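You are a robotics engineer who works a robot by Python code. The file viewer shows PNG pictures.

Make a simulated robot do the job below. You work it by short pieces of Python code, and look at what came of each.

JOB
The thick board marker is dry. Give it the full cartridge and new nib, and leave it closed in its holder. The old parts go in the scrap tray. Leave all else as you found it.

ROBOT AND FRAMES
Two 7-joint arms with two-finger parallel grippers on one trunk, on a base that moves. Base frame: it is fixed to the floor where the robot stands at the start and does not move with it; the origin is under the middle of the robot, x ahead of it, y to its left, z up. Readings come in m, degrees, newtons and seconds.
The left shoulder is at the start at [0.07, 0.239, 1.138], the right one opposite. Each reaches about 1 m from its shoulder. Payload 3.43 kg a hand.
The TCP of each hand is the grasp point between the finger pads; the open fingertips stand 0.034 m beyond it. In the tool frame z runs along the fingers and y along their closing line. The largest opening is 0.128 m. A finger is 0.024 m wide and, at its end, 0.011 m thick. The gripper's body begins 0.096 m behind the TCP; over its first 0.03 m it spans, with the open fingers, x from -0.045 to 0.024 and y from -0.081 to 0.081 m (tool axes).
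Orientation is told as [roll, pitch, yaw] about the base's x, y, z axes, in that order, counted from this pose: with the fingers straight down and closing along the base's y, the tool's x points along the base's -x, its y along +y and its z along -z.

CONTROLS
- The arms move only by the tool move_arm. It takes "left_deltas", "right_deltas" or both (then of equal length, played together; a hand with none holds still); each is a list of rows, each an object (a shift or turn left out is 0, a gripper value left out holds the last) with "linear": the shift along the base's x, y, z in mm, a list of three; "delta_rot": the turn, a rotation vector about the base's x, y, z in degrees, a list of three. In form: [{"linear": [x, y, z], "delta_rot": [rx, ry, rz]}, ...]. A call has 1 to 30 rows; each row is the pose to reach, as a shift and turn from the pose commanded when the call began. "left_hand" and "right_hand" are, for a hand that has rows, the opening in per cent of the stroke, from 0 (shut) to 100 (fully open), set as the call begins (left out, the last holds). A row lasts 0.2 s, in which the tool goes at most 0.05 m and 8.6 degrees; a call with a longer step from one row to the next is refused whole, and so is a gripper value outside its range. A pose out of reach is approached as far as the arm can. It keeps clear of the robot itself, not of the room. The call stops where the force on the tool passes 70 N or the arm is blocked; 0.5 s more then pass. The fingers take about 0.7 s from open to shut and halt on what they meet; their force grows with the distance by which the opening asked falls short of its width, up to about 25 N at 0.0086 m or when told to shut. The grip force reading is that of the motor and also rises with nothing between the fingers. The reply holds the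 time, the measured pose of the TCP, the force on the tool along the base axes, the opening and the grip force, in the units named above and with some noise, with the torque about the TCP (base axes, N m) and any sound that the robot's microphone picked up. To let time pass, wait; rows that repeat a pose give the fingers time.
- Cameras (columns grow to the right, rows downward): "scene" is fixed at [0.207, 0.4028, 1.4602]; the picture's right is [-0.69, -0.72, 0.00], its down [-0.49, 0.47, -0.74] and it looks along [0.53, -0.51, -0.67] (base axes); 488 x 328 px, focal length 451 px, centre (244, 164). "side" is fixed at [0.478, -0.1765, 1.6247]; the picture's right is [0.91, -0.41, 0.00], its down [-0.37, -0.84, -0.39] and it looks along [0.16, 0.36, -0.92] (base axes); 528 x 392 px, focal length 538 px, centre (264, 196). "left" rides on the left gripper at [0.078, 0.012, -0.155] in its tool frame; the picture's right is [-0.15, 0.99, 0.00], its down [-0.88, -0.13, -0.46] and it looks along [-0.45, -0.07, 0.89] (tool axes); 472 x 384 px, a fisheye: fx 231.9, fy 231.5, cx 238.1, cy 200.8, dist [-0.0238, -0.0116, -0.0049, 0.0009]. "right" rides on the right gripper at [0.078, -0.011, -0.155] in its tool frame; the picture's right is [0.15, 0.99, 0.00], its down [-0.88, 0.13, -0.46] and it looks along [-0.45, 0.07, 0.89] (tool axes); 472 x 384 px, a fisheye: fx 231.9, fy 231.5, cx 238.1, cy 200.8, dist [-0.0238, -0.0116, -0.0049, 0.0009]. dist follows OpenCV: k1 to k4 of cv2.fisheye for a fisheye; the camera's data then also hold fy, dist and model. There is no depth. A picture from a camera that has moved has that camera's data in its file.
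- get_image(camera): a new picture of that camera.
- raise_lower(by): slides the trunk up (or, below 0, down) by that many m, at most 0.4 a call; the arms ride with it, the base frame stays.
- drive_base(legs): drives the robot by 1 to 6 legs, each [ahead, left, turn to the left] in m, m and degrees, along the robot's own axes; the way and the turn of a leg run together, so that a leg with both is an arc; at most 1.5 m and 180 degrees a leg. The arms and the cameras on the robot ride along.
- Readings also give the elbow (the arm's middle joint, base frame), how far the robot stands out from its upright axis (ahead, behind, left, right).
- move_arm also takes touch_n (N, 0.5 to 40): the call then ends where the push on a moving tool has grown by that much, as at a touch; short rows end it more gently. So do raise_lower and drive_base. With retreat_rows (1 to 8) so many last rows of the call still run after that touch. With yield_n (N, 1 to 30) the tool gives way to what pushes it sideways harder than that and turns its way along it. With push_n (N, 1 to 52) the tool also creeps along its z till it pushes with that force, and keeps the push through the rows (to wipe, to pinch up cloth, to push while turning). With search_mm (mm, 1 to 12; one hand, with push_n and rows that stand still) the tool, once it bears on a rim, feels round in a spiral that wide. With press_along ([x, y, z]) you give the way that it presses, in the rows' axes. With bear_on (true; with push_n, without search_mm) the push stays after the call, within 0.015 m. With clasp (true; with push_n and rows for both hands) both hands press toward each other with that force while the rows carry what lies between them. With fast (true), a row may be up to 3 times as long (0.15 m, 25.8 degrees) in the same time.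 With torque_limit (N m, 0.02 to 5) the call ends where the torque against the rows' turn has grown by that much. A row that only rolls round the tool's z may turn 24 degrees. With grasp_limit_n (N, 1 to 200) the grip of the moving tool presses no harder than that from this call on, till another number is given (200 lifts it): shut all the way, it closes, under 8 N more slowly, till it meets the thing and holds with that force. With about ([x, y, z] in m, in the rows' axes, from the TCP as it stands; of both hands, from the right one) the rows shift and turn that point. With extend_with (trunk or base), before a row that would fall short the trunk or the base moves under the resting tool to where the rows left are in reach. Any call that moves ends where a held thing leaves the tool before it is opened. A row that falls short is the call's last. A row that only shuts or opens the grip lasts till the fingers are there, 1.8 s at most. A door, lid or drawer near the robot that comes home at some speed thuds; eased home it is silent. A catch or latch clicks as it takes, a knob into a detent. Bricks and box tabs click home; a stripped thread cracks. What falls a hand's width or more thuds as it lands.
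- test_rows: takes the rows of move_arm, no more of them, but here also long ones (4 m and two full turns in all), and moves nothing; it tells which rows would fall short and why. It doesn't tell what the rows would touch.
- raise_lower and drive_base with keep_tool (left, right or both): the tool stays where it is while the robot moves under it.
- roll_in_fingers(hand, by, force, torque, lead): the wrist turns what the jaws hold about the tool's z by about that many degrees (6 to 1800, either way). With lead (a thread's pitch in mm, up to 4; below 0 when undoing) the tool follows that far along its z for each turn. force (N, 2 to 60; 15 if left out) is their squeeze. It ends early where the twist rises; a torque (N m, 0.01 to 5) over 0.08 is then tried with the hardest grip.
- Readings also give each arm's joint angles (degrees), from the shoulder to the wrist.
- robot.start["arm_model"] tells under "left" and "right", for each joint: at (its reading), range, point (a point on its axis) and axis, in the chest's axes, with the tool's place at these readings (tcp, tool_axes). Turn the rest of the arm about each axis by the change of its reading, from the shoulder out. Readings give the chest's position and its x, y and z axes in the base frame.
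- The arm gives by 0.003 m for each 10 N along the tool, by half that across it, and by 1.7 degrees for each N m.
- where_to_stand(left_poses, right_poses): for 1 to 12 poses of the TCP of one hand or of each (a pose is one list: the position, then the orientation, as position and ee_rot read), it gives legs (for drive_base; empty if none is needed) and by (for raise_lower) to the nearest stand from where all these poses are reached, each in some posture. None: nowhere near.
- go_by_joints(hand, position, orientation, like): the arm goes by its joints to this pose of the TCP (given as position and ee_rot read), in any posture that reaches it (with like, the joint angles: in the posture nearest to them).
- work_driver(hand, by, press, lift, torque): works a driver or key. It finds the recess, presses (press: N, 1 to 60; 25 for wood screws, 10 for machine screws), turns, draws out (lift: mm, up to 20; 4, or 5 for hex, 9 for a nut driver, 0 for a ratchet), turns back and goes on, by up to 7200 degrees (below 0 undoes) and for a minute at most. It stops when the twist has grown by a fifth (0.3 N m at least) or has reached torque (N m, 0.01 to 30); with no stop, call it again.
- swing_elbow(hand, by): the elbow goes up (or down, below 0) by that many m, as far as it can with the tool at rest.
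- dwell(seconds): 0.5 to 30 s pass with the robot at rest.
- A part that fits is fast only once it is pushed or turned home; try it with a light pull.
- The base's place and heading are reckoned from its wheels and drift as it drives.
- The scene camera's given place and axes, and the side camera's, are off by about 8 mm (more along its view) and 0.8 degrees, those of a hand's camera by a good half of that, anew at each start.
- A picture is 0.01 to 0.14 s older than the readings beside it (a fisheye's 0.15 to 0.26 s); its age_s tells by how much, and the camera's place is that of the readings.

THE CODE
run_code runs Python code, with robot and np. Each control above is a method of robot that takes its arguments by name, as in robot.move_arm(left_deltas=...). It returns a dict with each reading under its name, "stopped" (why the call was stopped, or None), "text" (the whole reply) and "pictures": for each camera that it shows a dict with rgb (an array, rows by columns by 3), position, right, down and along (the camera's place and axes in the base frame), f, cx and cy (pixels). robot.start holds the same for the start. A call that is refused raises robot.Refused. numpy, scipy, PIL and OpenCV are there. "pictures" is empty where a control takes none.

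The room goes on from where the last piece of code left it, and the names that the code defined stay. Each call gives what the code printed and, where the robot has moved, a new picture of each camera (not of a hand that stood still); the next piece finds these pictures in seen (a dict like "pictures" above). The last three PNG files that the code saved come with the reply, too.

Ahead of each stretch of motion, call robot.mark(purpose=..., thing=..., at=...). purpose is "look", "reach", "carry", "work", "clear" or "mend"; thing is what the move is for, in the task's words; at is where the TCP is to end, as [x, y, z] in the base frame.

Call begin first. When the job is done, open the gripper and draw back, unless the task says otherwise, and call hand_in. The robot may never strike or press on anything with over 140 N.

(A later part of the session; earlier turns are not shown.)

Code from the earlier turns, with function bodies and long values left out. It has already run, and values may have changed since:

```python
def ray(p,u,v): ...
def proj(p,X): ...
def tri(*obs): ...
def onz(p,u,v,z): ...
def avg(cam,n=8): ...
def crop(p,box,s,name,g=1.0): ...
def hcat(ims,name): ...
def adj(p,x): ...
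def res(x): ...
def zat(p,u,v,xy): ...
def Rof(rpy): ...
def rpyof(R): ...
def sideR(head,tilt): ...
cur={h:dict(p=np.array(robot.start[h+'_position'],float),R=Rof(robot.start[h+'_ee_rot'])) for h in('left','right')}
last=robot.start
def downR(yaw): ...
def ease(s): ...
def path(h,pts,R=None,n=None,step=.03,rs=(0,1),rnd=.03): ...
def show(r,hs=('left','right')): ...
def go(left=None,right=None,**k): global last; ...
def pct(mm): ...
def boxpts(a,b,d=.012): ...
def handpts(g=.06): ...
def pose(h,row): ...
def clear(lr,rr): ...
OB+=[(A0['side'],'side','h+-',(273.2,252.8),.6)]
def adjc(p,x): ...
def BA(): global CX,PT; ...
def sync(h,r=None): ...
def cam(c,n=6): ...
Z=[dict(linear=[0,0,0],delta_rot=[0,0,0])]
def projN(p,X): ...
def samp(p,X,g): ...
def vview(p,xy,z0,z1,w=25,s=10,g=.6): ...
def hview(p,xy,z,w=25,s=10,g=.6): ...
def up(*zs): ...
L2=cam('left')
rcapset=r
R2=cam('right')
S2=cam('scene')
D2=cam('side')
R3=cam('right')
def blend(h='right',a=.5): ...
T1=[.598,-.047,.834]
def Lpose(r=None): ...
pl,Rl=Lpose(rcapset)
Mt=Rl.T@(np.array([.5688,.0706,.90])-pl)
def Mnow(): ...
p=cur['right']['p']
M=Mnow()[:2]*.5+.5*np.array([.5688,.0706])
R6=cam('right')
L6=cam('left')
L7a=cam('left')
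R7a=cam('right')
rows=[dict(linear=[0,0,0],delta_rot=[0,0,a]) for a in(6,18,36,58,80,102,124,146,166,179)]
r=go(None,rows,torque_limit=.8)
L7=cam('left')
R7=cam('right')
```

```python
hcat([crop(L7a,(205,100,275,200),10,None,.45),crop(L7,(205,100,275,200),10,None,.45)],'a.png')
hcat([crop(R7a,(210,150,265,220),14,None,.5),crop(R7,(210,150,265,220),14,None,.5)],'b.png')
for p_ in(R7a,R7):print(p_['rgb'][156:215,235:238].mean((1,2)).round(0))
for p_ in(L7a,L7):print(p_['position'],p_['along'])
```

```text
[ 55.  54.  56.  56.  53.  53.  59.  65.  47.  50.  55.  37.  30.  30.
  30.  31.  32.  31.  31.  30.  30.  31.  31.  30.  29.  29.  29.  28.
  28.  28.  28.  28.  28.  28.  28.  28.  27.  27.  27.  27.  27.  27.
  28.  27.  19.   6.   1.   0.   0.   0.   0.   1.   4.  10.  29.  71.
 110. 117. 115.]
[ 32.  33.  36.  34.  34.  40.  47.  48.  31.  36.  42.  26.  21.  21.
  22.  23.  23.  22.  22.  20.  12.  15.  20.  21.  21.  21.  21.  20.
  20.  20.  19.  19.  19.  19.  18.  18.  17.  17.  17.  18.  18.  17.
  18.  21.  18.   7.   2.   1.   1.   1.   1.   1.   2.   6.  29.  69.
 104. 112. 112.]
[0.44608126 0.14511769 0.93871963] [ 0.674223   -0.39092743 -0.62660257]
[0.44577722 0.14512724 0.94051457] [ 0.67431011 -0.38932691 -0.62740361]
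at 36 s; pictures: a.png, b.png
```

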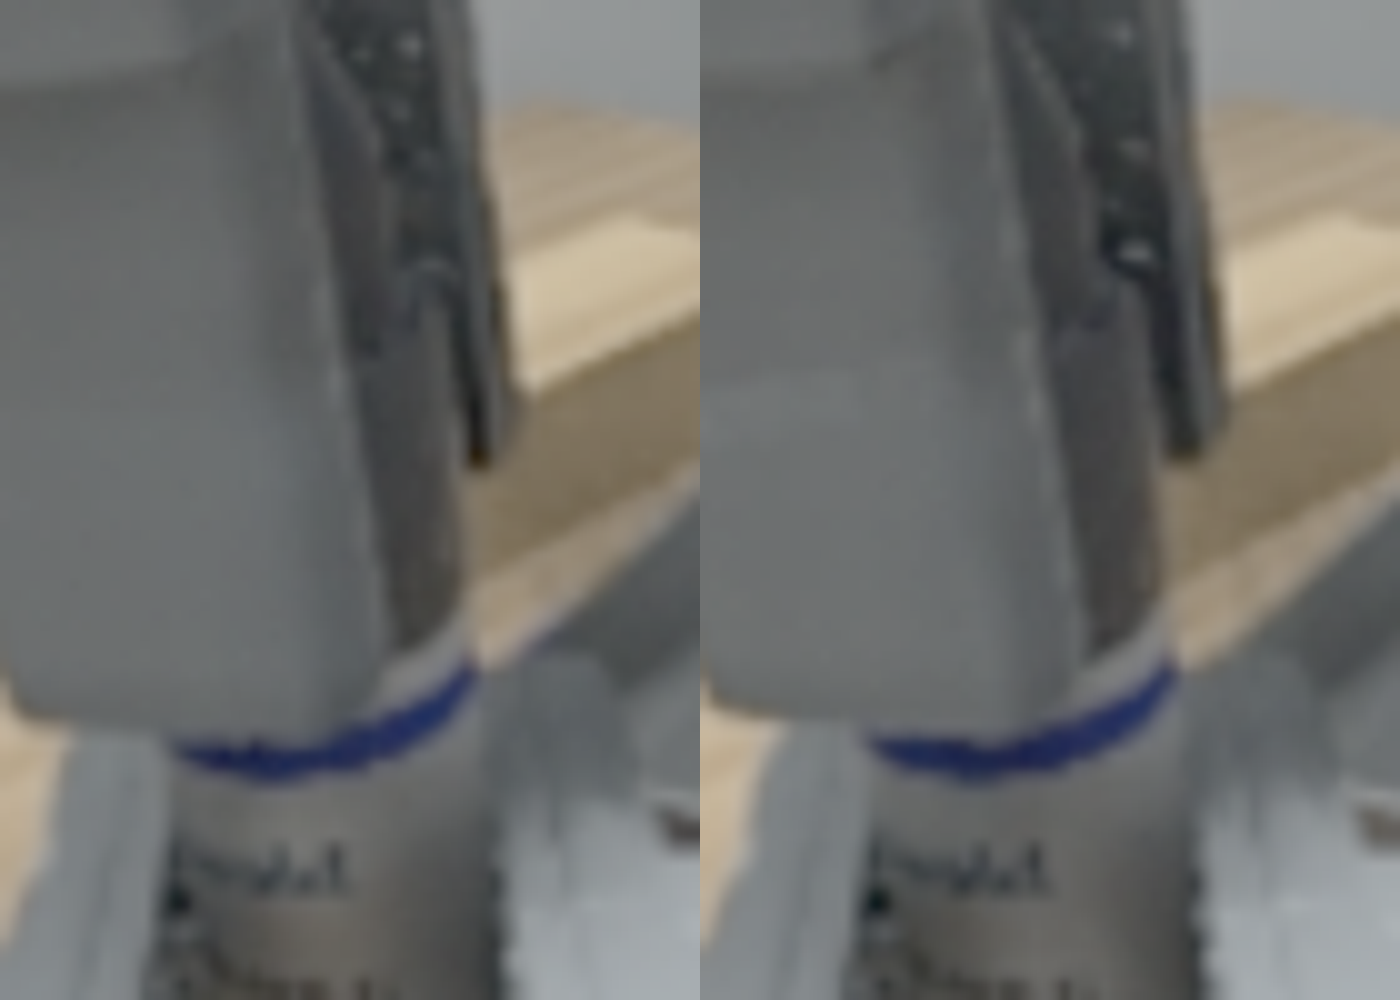

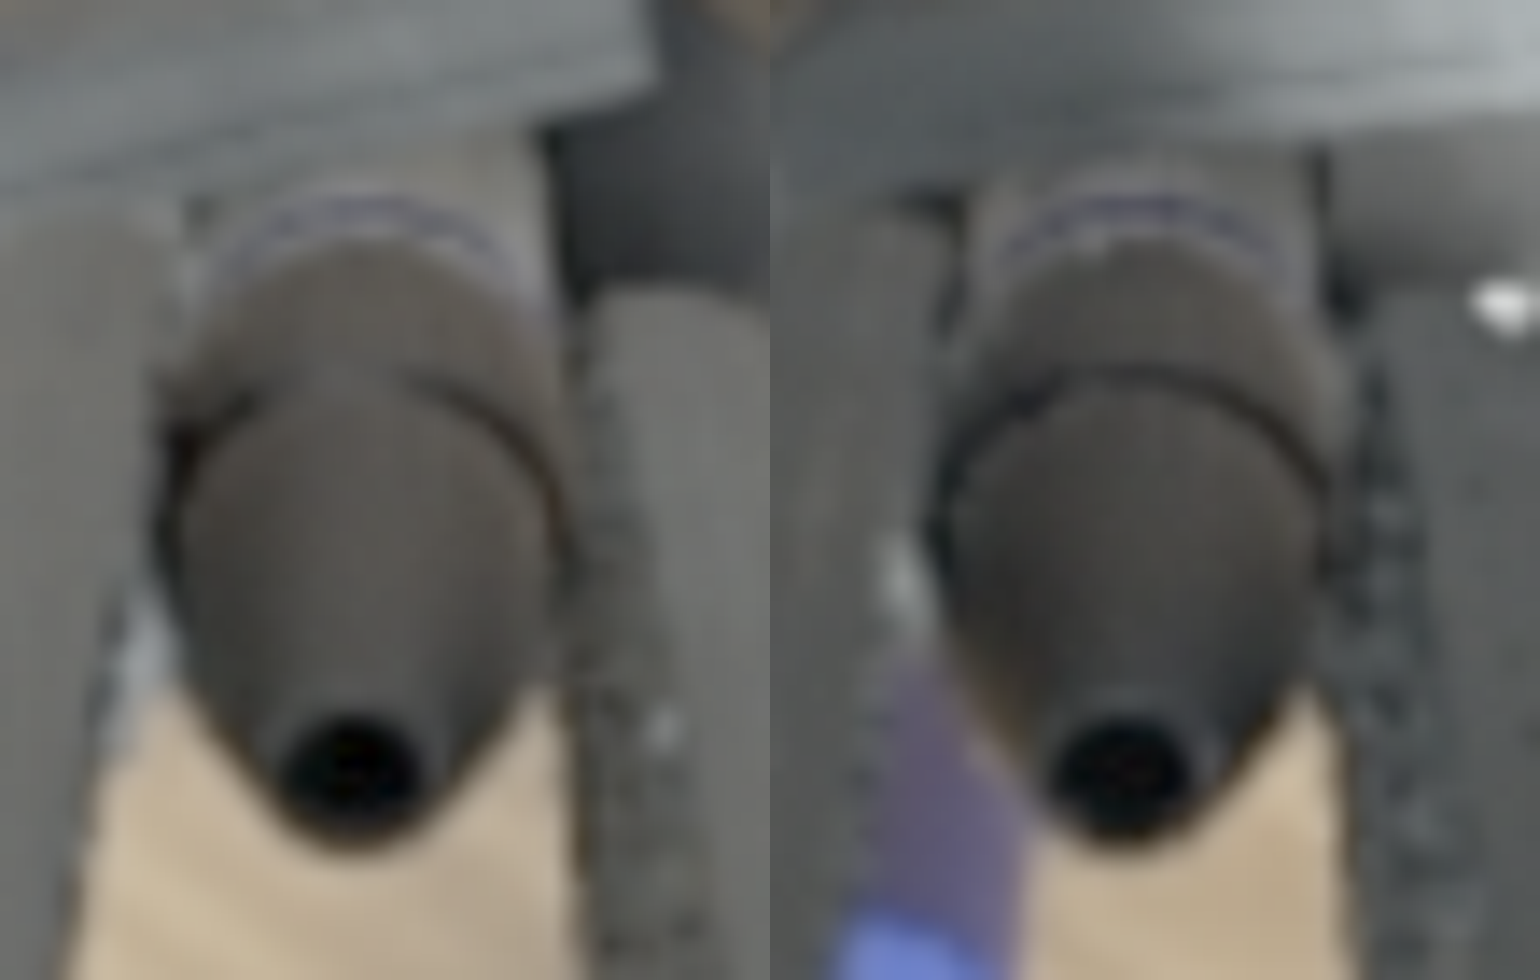

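```python
r=robot.roll_in_fingers(hand='right',by=-900,lead=-1.8,force=20);last=r;show(r);sync('right')
L8=cam('left');R8=cam('right')
hcat([vview(L8,M,.82,.92,w=35),crop(R8,(190,130,290,230),6,None,.6)],'a.png')
```

```text
t 74.3 stopped: None
left [0.5582, 0.0774, 0.8362] [1.0, 78.2, 145.9] F [0.0, 0.1, 0.1] M [-0.02, -0.03, 0.03] gap 0.0226 gf 25.0
right [0.5685, 0.0692, 0.9053] [0.2, 0.8, 34.7] F [-0.7, -0.1, 0.3] M [0.02, 0.03, 0.0] gap 0.0389 gf 0.1
  > fingers rolled: -900.0
  > strokes: 6
view right dir [-0.523 -0.852  0.   ]
at 74 s; pictures: scene, right, side, a.png
```

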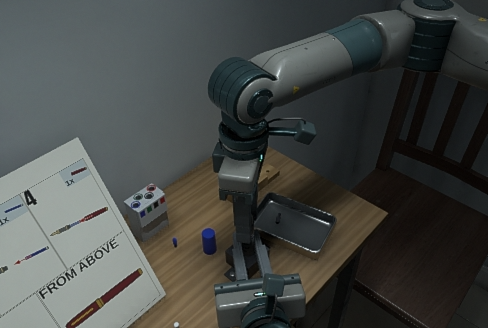

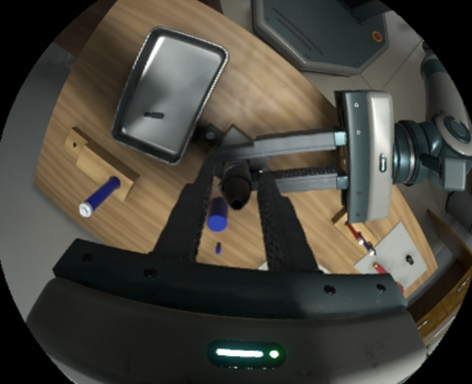

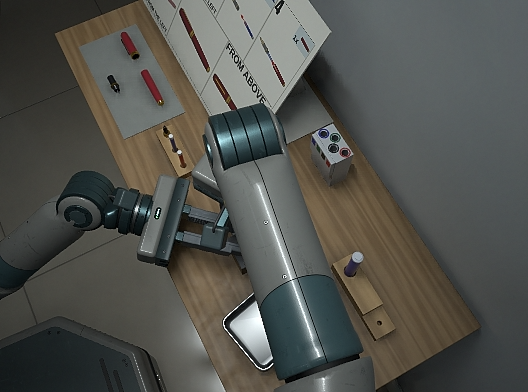

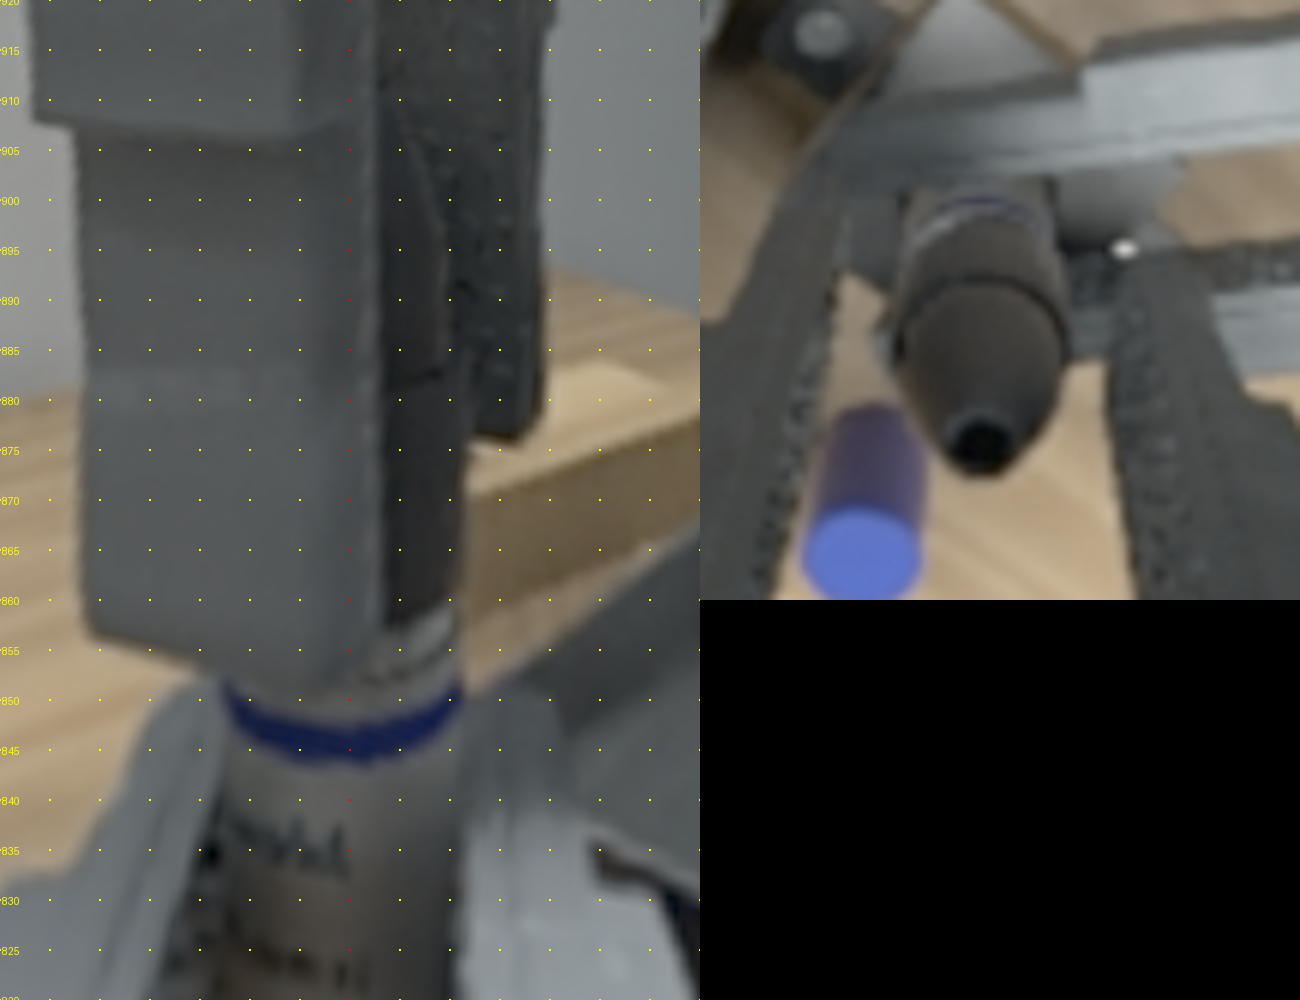

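```python
robot.mark(purpose='work',thing='marker front piece: lift off',at=[*M,.92])
r=go(None,[dict(linear=[.5,.7,-1])],right_hand=0);rn1=r
r=go(None,up(3,7,12,16),touch_n=6)
L9=cam('left');R9=cam('right')
hcat([vview(L9,M,.82,.92,w=35),crop(R9,(190,130,290,230),6,None,.6)],'a.png')
```

```text
t 74.9 stopped: None
left [0.5585, 0.0774, 0.8362] [1.2, 78.1, 146.3] F [1.5, 0.2, 0.7] M [-0.02, 0.05, 0.05] gap 0.0226 gf 25.1
right [0.569, 0.0695, 0.9054] [0.4, 0.8, 34.7] F [-1.5, -0.1, -0.2] M [-0.02, 0.04, -0.03] gap 0.025 gf 25.0
  > right joints allow a turn about the tool's z of: [300.0, -40.0]
t 76.2 stopped: stopped in row 4 (right hand): the force on the tool changed by as much as was asked; the commanded pose now lies on the row's line, as far along as the tool got
left [0.5588, 0.0773, 0.8375] [1.2, 78.2, 146.2] F [-0.2, 1.2, 1.1] M [-0.05, -0.02, 0.01] gap 0.0226 gf 25.7
right [0.5697, 0.07, 0.906] [0.2, 0.8, 34.6] F [0.3, -0.9, -0.3] M [-0.05, -0.01, -0.03] gap 0.025 gf 24.6
  > right joints allow a turn about the tool's z of: [300.0, -40.0]
  > stopped in row 4 (right hand): the force on the tool changed by as much as was asked; the commanded pose now lies on the row's line, as far along as the tool got
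view right dir [-0.52  -0.854  0.   ]
at 76 s; pictures: scene, right, side, a.png
```

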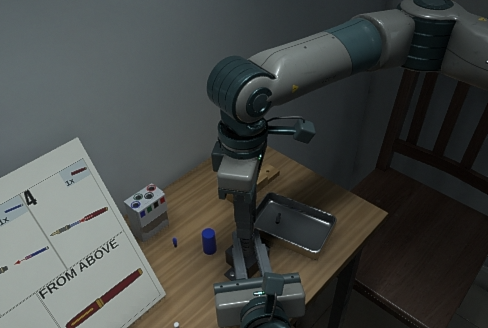

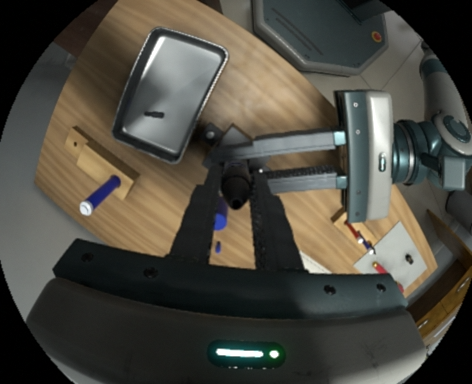

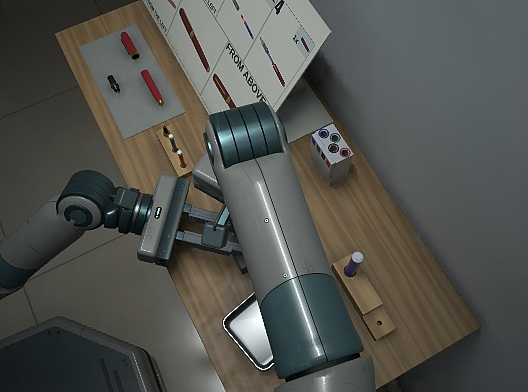

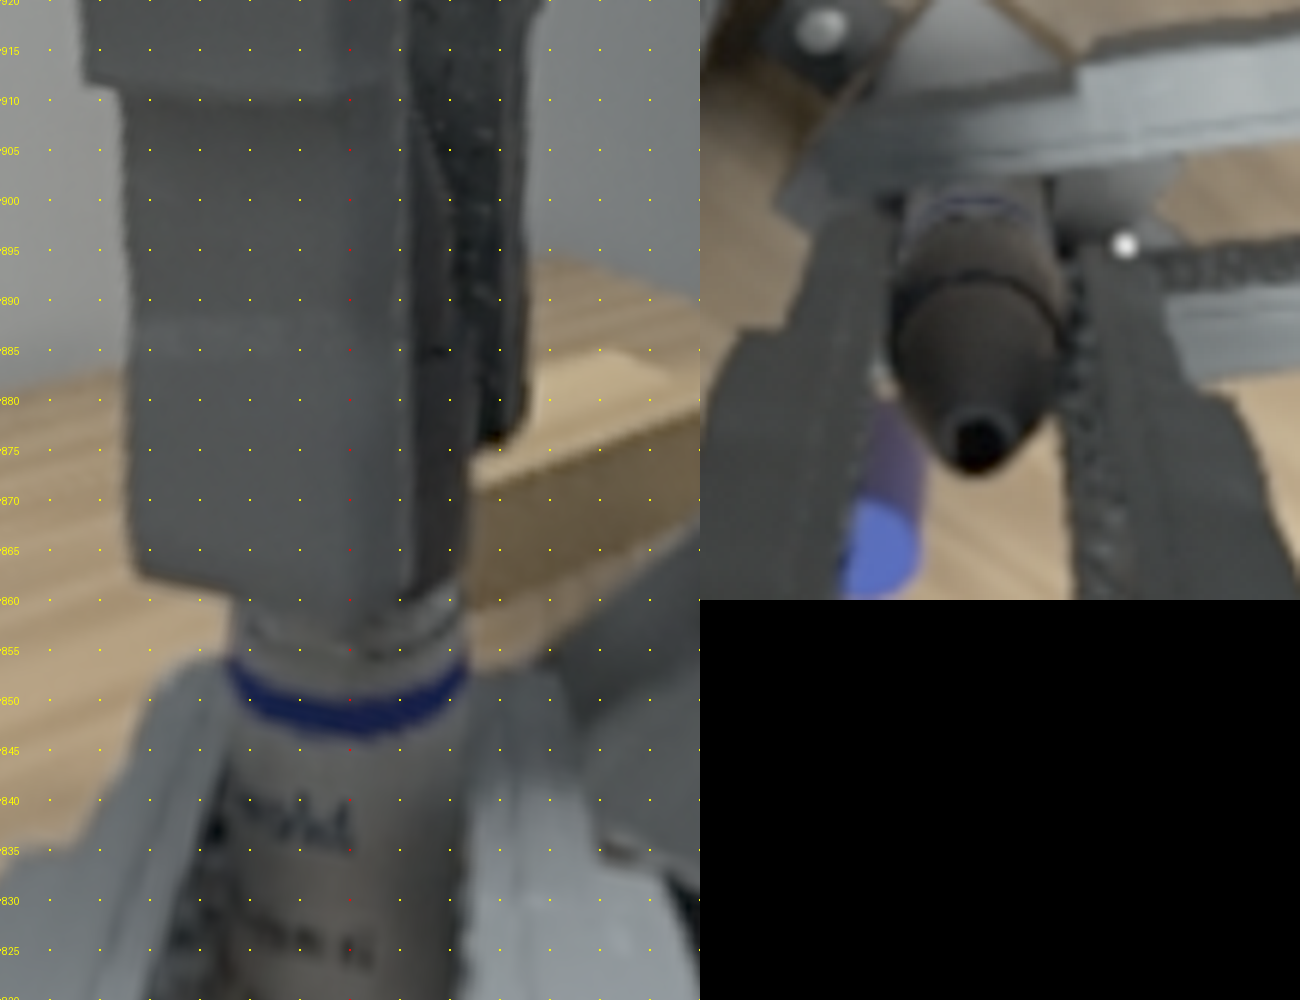

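```python
robot.mark(purpose='work',thing='marker front piece: unscrew',at=[*M,.91])
r=robot.roll_in_fingers(hand='right',by=-600,lead=-2,force=20);last=r;show(r);sync('right')
L10=cam('left');R10=cam('right')
hcat([crop(p_,(205,100,275,200),7,None,.45) for p_ in (L7a,L9,L10)],'a.png')
```

```text
t 87.0 stopped: it has come off its thread and is still held
left [0.5583, 0.0776, 0.8377] [1.0, 78.3, 145.8] F [-0.2, -0.1, -0.4] M [0.02, 0.01, -0.01] gap 0.0226 gf 24.8
right [0.569, 0.0721, 0.9123] [0.5, 0.6, 54.5] F [-0.3, 0.1, 0.1] M [-0.03, -0.03, 0.0] gap 0.0251 gf 19.2
  > fingers rolled: -200.0
  > strokes: 2
  > stopped: it has come off its thread and is still held
at 87 s; pictures: scene, right, side, a.png
```

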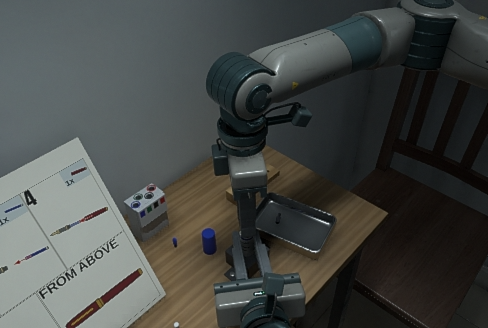

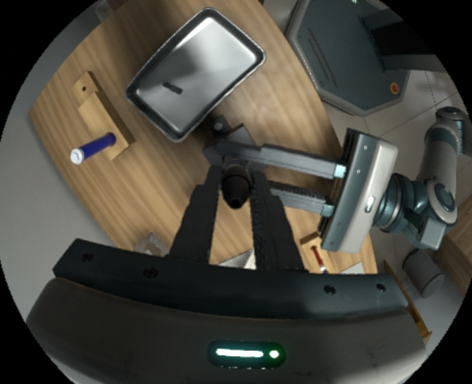

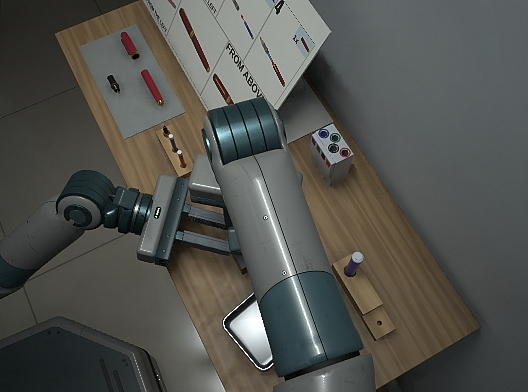

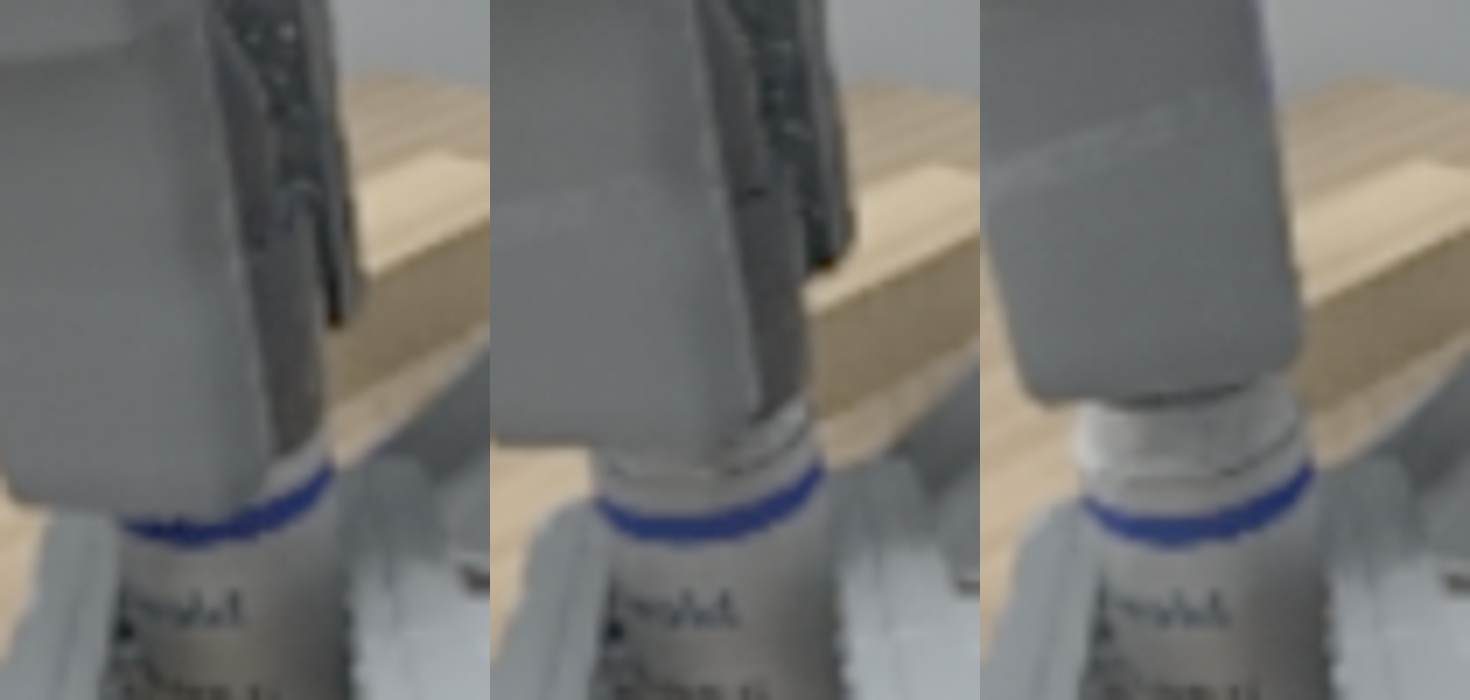

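```python
rn2=r
robot.mark(purpose='carry',thing='marker front piece',at=[.569,.071,.952])
r=go(None,path('right',[[.569,.0712,.952]],downR(48),n=5),right_hand=0)
L11=cam('left');R11=cam('right')
hcat([vview(L11,M,.83,.94,w=35),crop(R11,(190,130,290,230),6,None,.6)],'a.png')
```

```text
t 88.5 stopped: None
left [0.5575, 0.078, 0.8381] [1.0, 78.3, 145.8] F [-0.1, -0.4, -0.1] M [-0.01, 0.01, 0.04] gap 0.0226 gf 25.2
right [0.5685, 0.0688, 0.9515] [0.2, -0.1, 48.2] F [-0.1, 0.4, 0.0] M [0.0, 0.01, 0.0] gap 0.025 gf 24.8
  > right joints allow a turn about the tool's z of: [320.0, -20.0]
view right dir [-0.519 -0.855  0.   ]
at 88 s; pictures: scene, right, side, a.png
```

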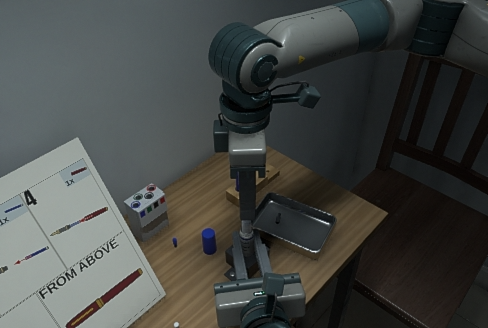

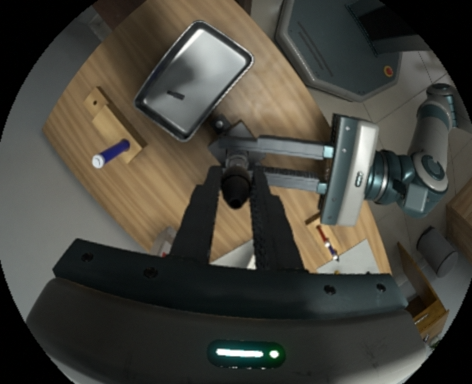

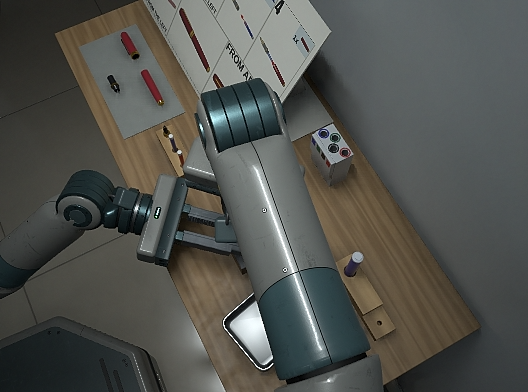

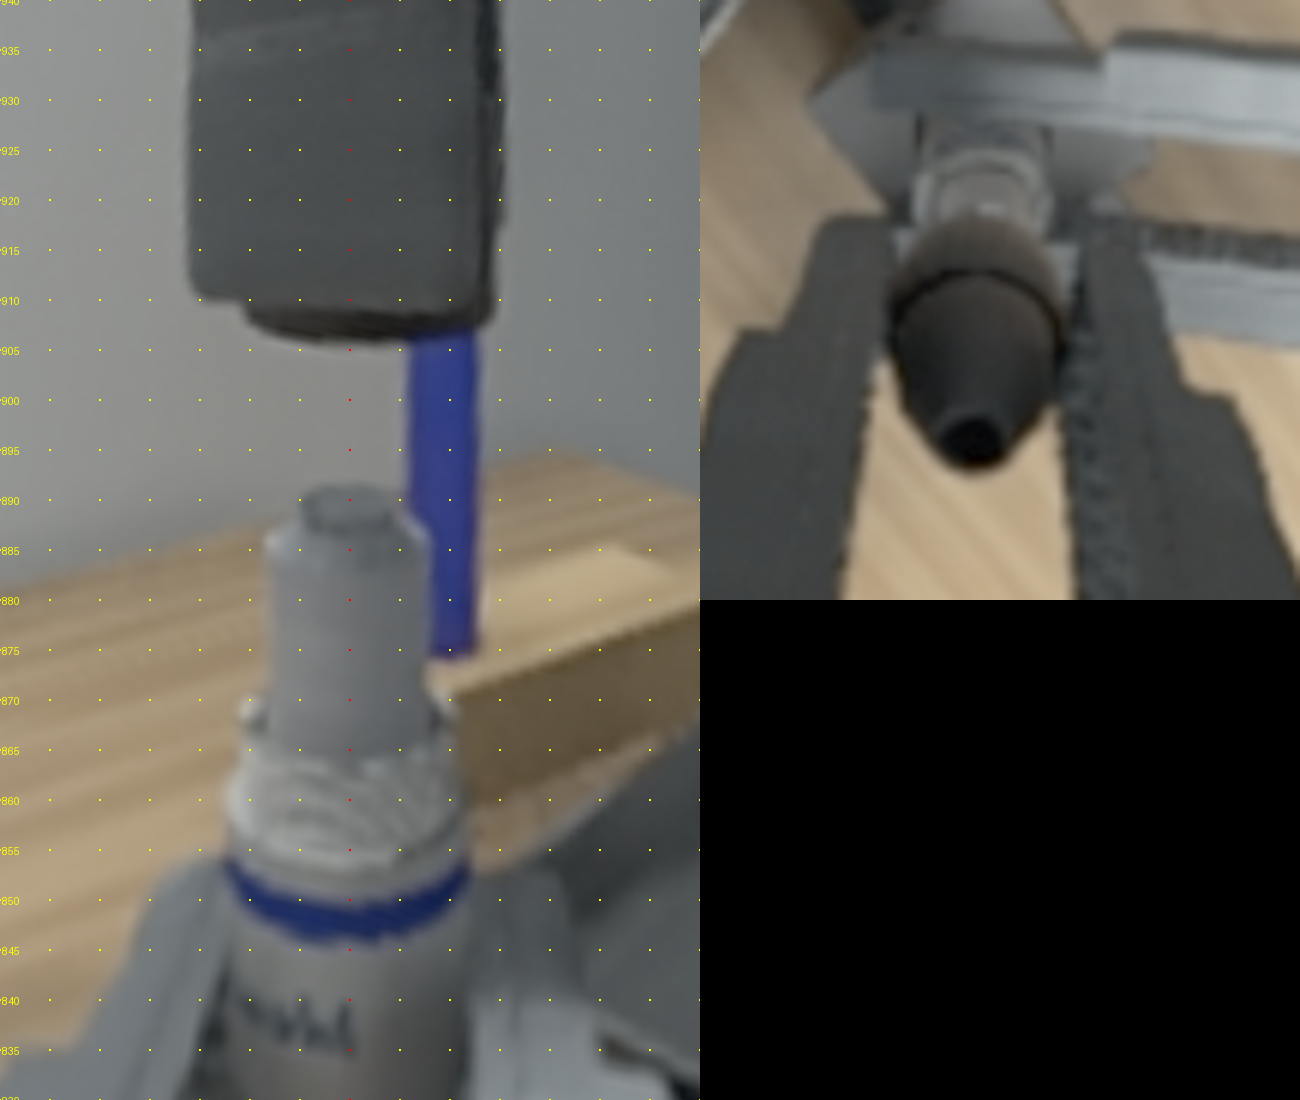

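```python
blend();NOSE=np.array([.676,.047])
robot.mark(purpose='carry',thing='marker front piece to the table',at=[*NOSE,.817])
r=go(None,path('right',[[*NOSE,.955],[*NOSE,.827]],downR(35),rnd=.055))
r=go(None,up(-5,-10,-14,-17),touch_n=2);rnoseset=r
L12=cam('left');R12=cam('right');S12=cam('scene');D12=cam('side');print(Mnow())
hcat([vview(L12,M,.84,.91),vview(R12,M,.84,.91),vview(D12,M,.84,.91)],'a.png')
CT=PT['carttop'][:2]
hcat([vview(R12,CT,.79,.90),vview(R2,CT,.79,.90),vview(R6,CT,.79,.90)],'b.png')
```

```text
t 90.9 stopped: None
left [0.5577, 0.0781, 0.838] [1.0, 78.3, 145.9] F [0.0, -1.0, -0.3] M [0.0, -0.01, -0.01] gap 0.0226 gf 24.7
right [0.6757, 0.049, 0.8261] [-0.2, 0.2, 35.1] F [-0.6, -0.6, -0.1] M [0.03, 0.02, -0.02] gap 0.025 gf 24.4
  > right joints allow a turn about the tool's z of: [340.0, -20.0]
t 92.1 stopped: stopped in row 4 (right hand): the force on the tool changed by as much as was asked; the commanded pose now lies on the row's line, as far along as the tool got
left [0.5577, 0.0781, 0.838] [1.0, 78.3, 145.8] F [-0.2, 0.1, 0.1] M [0.04, -0.03, 0.01] gap 0.0226 gf 24.9
right [0.6767, 0.0463, 0.82] [0.0, 0.2, 35.1] F [1.1, 0.1, -0.2] M [0.06, -0.01, 0.01] gap 0.025 gf 24.8
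  > right joints allow a turn about the tool's z of: [330.0, -20.0]
  > stopped in row 4 (right hand): the force on the tool changed by as much as was asked; the commanded pose now lies on the row's line, as far along as the tool got
[0.56846815 0.070105   0.90162308]
view right dir [-0.52  -0.854  0.   ]
view right dir [0.824 0.566 0.   ]
view right dir [ 0.941 -0.34   0.   ]
view right dir [-0.31  -0.951  0.   ]
view right dir [-0.566 -0.824  0.   ]
view right dir [-0.903 -0.43   0.   ]
at 92 s; pictures: scene, right, side, a.png, b.png
```

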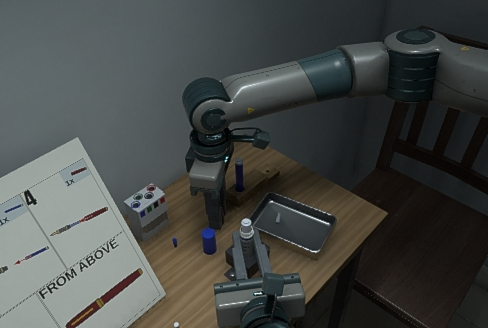

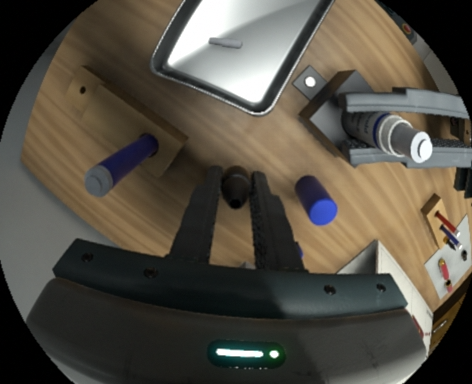

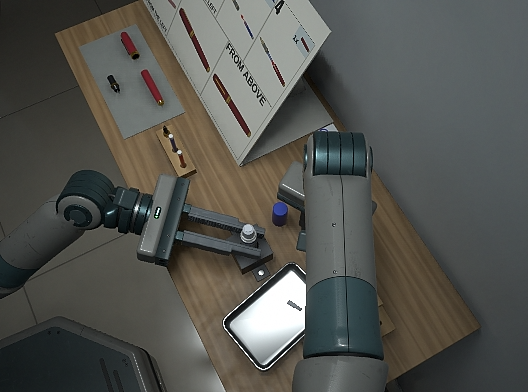

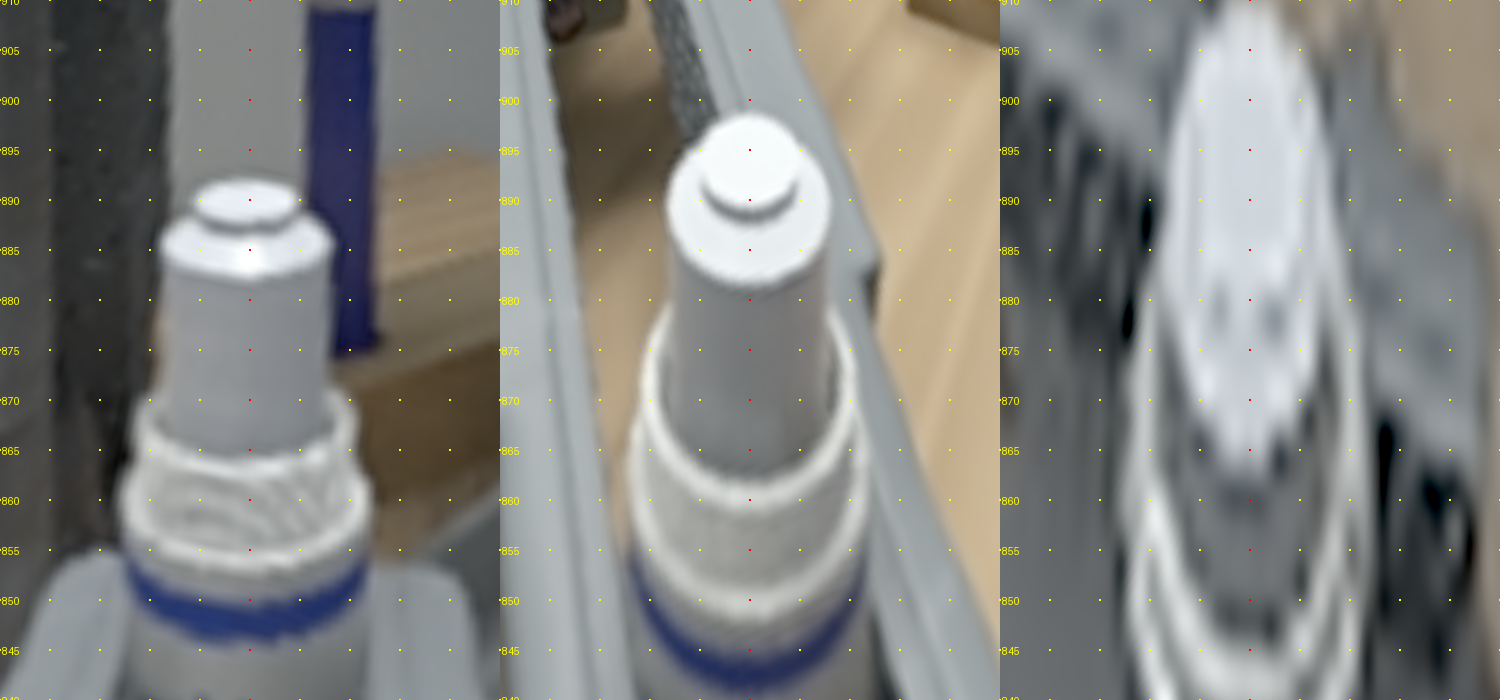

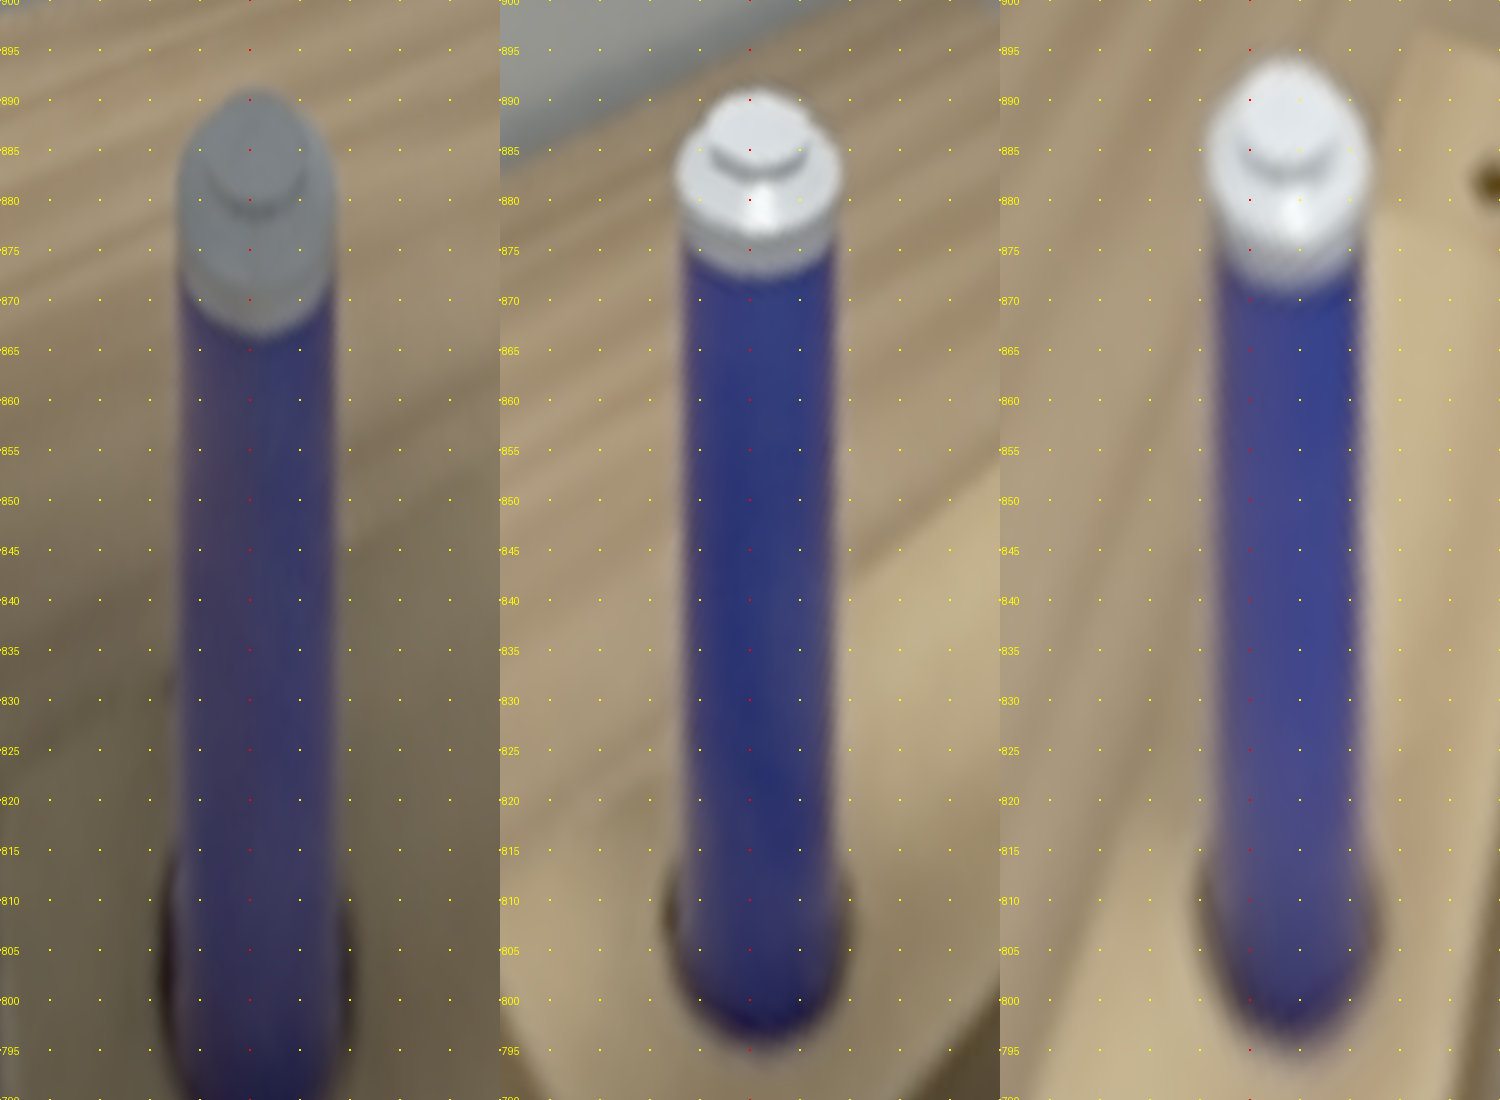

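```python
def vpx(p,xy,a,z):
    d=np.array(xy)[:2]-p['position'][:2];d/=np.linalg.norm(d);return proj(p,np.r_[np.array(xy)[:2]+a/1000*np.array([d[1],-d[0]]),z/1000])
def unadj(p,c): return adjc(p,-CX[c])
M0=np.array([.5692,.0698])
new=[(R12,'right','cartneck',vpx(R12,CT,.7,885.3)),(R2,'right','cartneck',vpx(R2,CT,.8,887.2)),(R6,'right','cartneck',vpx(R6,CT,3.8,888.7)),(L2,'left','cartneck',vpx(L2,M0,8.2,913)),
(L12,'left','oldneck',vpx(L12,M,-.4,889.8)),(R12,'right','oldneck',vpx(R12,M,0,893.8)),
(L2,'left','oldnib',vpx(L2,M0,-.8,922.2)),(R2,'right','oldnib',vpx(R2,M0,-.8,926)),(S2,'scene','oldnib',vpx(S2,M0,-1.3,922.8)),(D2,'side','oldnib',vpx(D2,M0,-.3,922.5)),(R3,'right','oldnib',proj(R3,[.569,.071,.922])),
(R6,'right','screwL',(210.6,134.8)),(R6,'right','easel',(172,46)),(R2,'right','screwR',(10+871/4,40+109/4)),(R2,'right','nibhole',(10+141/4,40+222/4)),(R2,'right','h+-',(10+820/4,40+249/4)),(R2,'right','h--',(10+1021/4,40+28/4)),(R2,'right','h++',(10+1050/4,40+436/4)),(R2,'right','rack-+',(10+406/4,40+382/4)),
(R12,'right','screwR',(310.5,81.5)),(R12,'right','nibhole',(83,90))]
OB0=list(OB)
OB=OB0+[(unadj(p,c),c,n,np.array(uv),(2. if (c=='right' and n in('oldnib','oldneck','cartneck')) else .8)) for p,c,n,uv in new]
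CXold=dict(CX);BA()
q=adjc(avg('right',1),CX['right']);pr,Rr=np.array(last['right_position']),Rof(last['right_ee_rot'])
print([proj(q,pr+Rr@[0,0,z]).round(1) for z in(-.0105,.022,.034)])
print([ (lambda r:(r['pictures']['left']['position'],r.get('left_position')))(robot.get_image(camera='left')) for i in range(3)])
```

```text
42.57387921367522 [-0.9880963   0.87688586 -0.28317974]
res side h-+ [ 0.1 -0.9]
res left easel [1.2 0.3]
res left h++ [-2.   0.5]
res right cartneck [ 1.  -0.8]
res right cartneck [-0.1 -3.8]
res right oldneck [-0. -1.]
res right oldnib [-0.2  2.4]
ft left left 1 [-0.2  0.4]
ft left left -1 [ 0.  -0.8]
ft right right -1 [-0.  -0.5]
ft right right 1 [ 0.1 -0.3]
ft right left 1 [0.4 0.3]
ft right left -1 [-0.2  0.9]
ft scene left -1 [-0.5  0.2]
ft scene left 1 [-0.1  0.5]
ft left right -1 [-2.   0.1]
scene [-3.9  2.1  2.9] [ 0.52 -0.78  0.11]
side [2.6 1.2 2.4] [ 0.04  0.21 -0.22]
left [-0.6  1.1  6.2] [-0.22 -0.26 -0.06]
right [2.1 1.7 2.2] [-0.17  0.11 -0.5 ]
captop [0.5692 0.0701 0.9295]
cartneck [ 0.6972 -0.0297  0.8848]
carttop [ 0.6971 -0.0289  0.88  ]
easel [0.6147 0.2191 0.7815]
h++ [0.5939 0.0989 0.813 ]
h+- [0.5982 0.044  0.8127]
h-+ [0.5402 0.0951 0.8116]
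h-+b [0.5411 0.0944 0.7775]
h-- [0.5433 0.0398 0.813 ]
nibbot [0.6869 0.1442 0.7803]
nibhole [ 0.7033 -0.117   0.794 ]
nibtop [0.6856 0.144  0.8055]
oldneck [0.5683 0.0711 0.8907]
oldnib [0.5687 0.0704 0.9224]
rack-+ [ 0.6774 -0.0085  0.8048]
screwL [0.5654 0.1096 0.7842]
screwR [0.5711 0.0294 0.7836]
tablecorner [ 0.461  -0.2158  0.7781]
tablecorner2 [ 0.8499 -0.1873  0.7729]
[array([234.8, 203.3]), array([235.4, 184.8]), array([235.6, 179.4])]
[(array([0.4408, 0.147 , 0.9458]), None), (array([0.4408, 0.147 , 0.9458]), None), (array([0.4408, 0.147 , 0.9458]), None)]
at 92 s; pictures: none, as the robot has not moved
```

```python
M=np.array([.5686,.0706])
robot.mark(purpose='clear',thing='marker front piece',at=list(cur['right']['p']))
go(None,Z,right_hand=pct(36));blend()
p=cur['right']['p']
robot.mark(purpose='reach',thing='old cartridge',at=[*M,.907])
r=go(None,path('right',[[p[0],p[1],.895],[.64,.055,.945],[*M,.945],[*M,.907]],downR(35),rnd=.025,n=12))
L13=cam('left');R13=cam('right')
hcat([vview(L13,M,.84,.92),hview(R13,M,.890),crop(R13,(190,130,290,230),6,None,.6)],'a.png')
```

```text
t 93.0 stopped: None
left [0.5576, 0.078, 0.8381] [1.0, 78.3, 145.8] F [-0.4, -0.4, -0.6] M [0.01, 0.0, 0.03] gap 0.0226 gf 25.3
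right [0.6773, 0.0472, 0.8188] [0.0, 0.2, 35.0] F [-0.6, -0.8, 0.2] M [-0.02, 0.0, -0.02] gap 0.0357 gf 0.0
  > right joints allow a turn about the tool's z of: [330.0, -20.0]
t 95.8 stopped: None
left [0.5576, 0.078, 0.8382] [1.0, 78.3, 145.8] F [1.0, -0.2, -1.3] M [-0.02, -0.03, 0.02] gap 0.0226 gf 24.9
right [0.5662, 0.0708, 0.9066] [0.0, 0.0, 35.0] F [-0.3, 0.4, -0.7] M [-0.01, -0.06, 0.02] gap 0.0357 gf 0.1
  > right joints allow a turn about the tool's z of: [300.0, -40.0]
view right dir [-0.517 -0.856  0.   ]
at 96 s; pictures: scene, right, side, a.png
```

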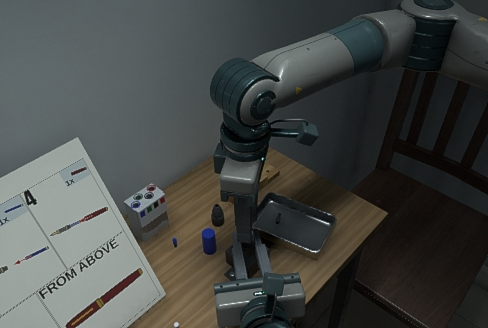

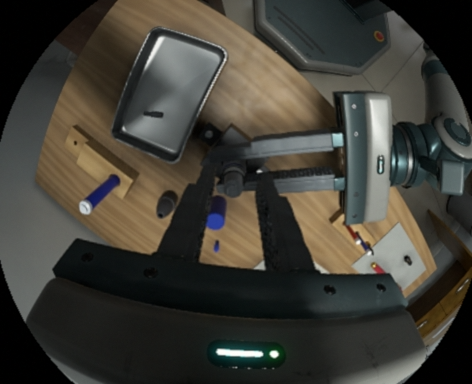

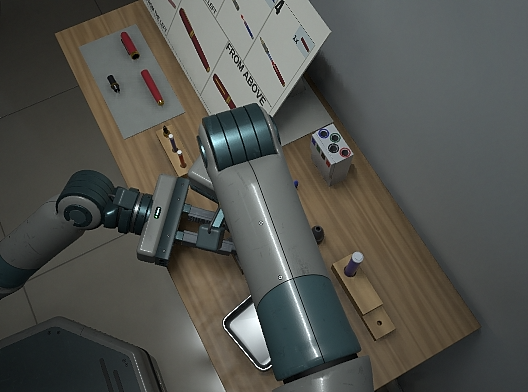

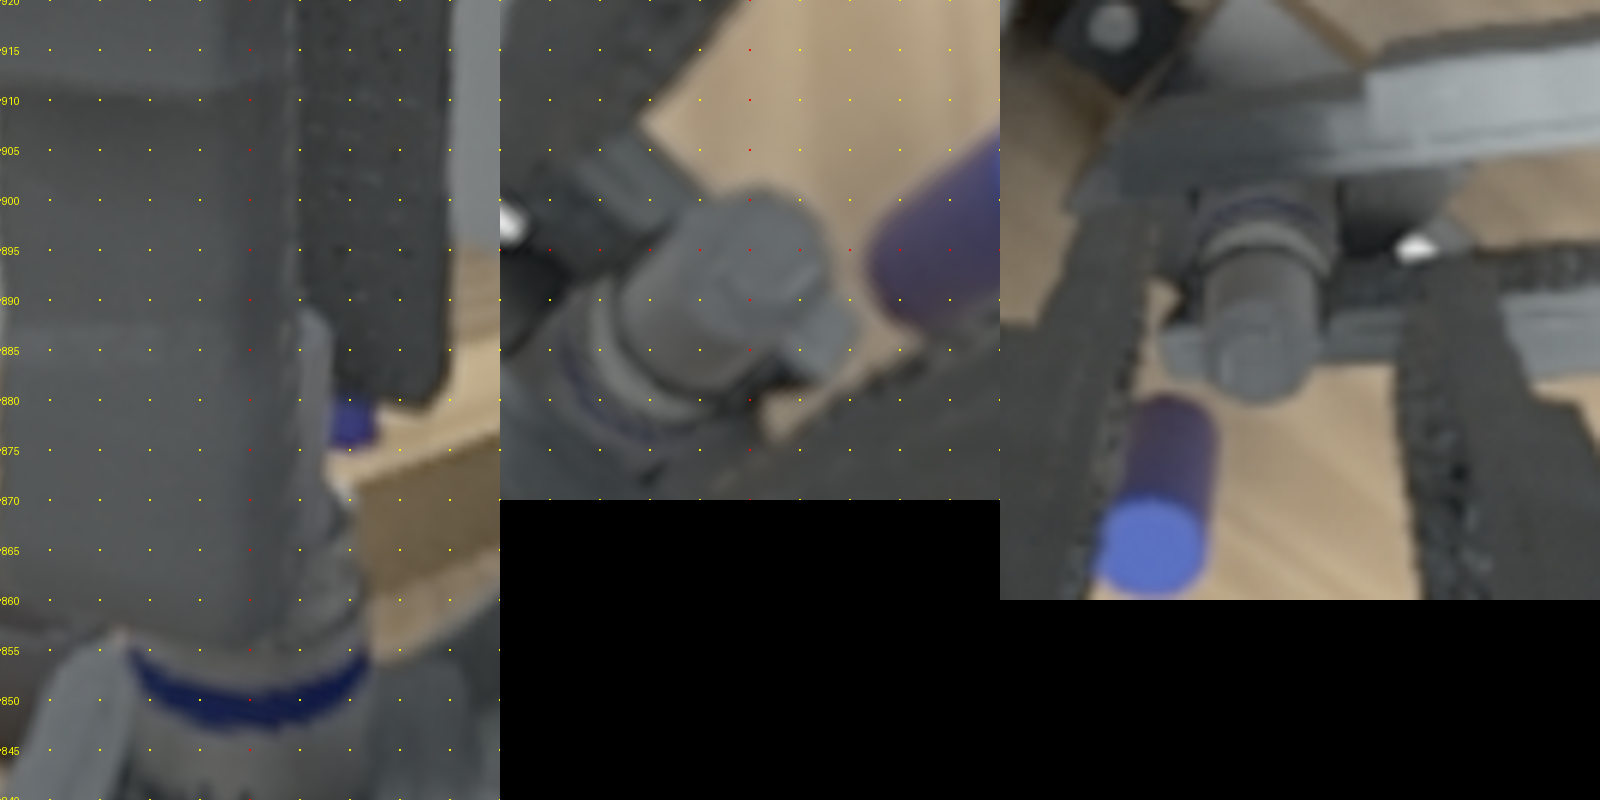

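```python
robot.mark(purpose='work',thing='old cartridge: draw out',at=[*M,1.012])
r=go(None,[dict(linear=[2,-.7,1.5])],right_hand=0);rc0=r
Lc0=cam('left');Rc0=cam('right');p=cur['right']['p']
r=go(None,path('right',[p+[-.001,0,.104]],n=9))
L14=cam('left');R14=cam('right')
hcat([vview(L14,M,.84,.97),crop(R14,(190,130,290,230),6,None,.6),crop(Rc0,(190,130,290,230),6,None,.6)],'a.png')
hview(R12,[.565,-.04],.80,w=100,s=4).save('b.png')
hview(R13,[.565,-.04],.80,w=100,s=4).save('b.png')
```

```text
t 96.6 stopped: None
left [0.5579, 0.078, 0.8381] [1.1, 78.2, 146.0] F [0.8, 0.7, 0.2] M [0.0, 0.03, 0.01] gap 0.0226 gf 24.9
right [0.5679, 0.0704, 0.9083] [-0.1, 0.3, 35.0] F [-2.1, 0.0, 0.1] M [0.0, 0.09, -0.01] gap 0.0151 gf 24.9
  > right joints allow a turn about the tool's z of: [300.0, -40.0]
t 98.9 stopped: None
left [0.5575, 0.0781, 0.838] [1.1, 78.1, 146.0] F [-1.0, -0.2, -1.3] M [0.02, 0.02, -0.01] gap 0.0226 gf 25.1
right [0.569, 0.0699, 1.0142] [-0.1, 0.0, 35.0] F [0.8, 0.0, 1.0] M [-0.01, -0.01, 0.02] gap 0.015 gf 25.0
  > right joints allow a turn about the tool's z of: [340.0, -40.0]
view right dir [-0.517 -0.856  0.   ]
at 99 s; pictures: scene, right, side, a.png, b.png
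```

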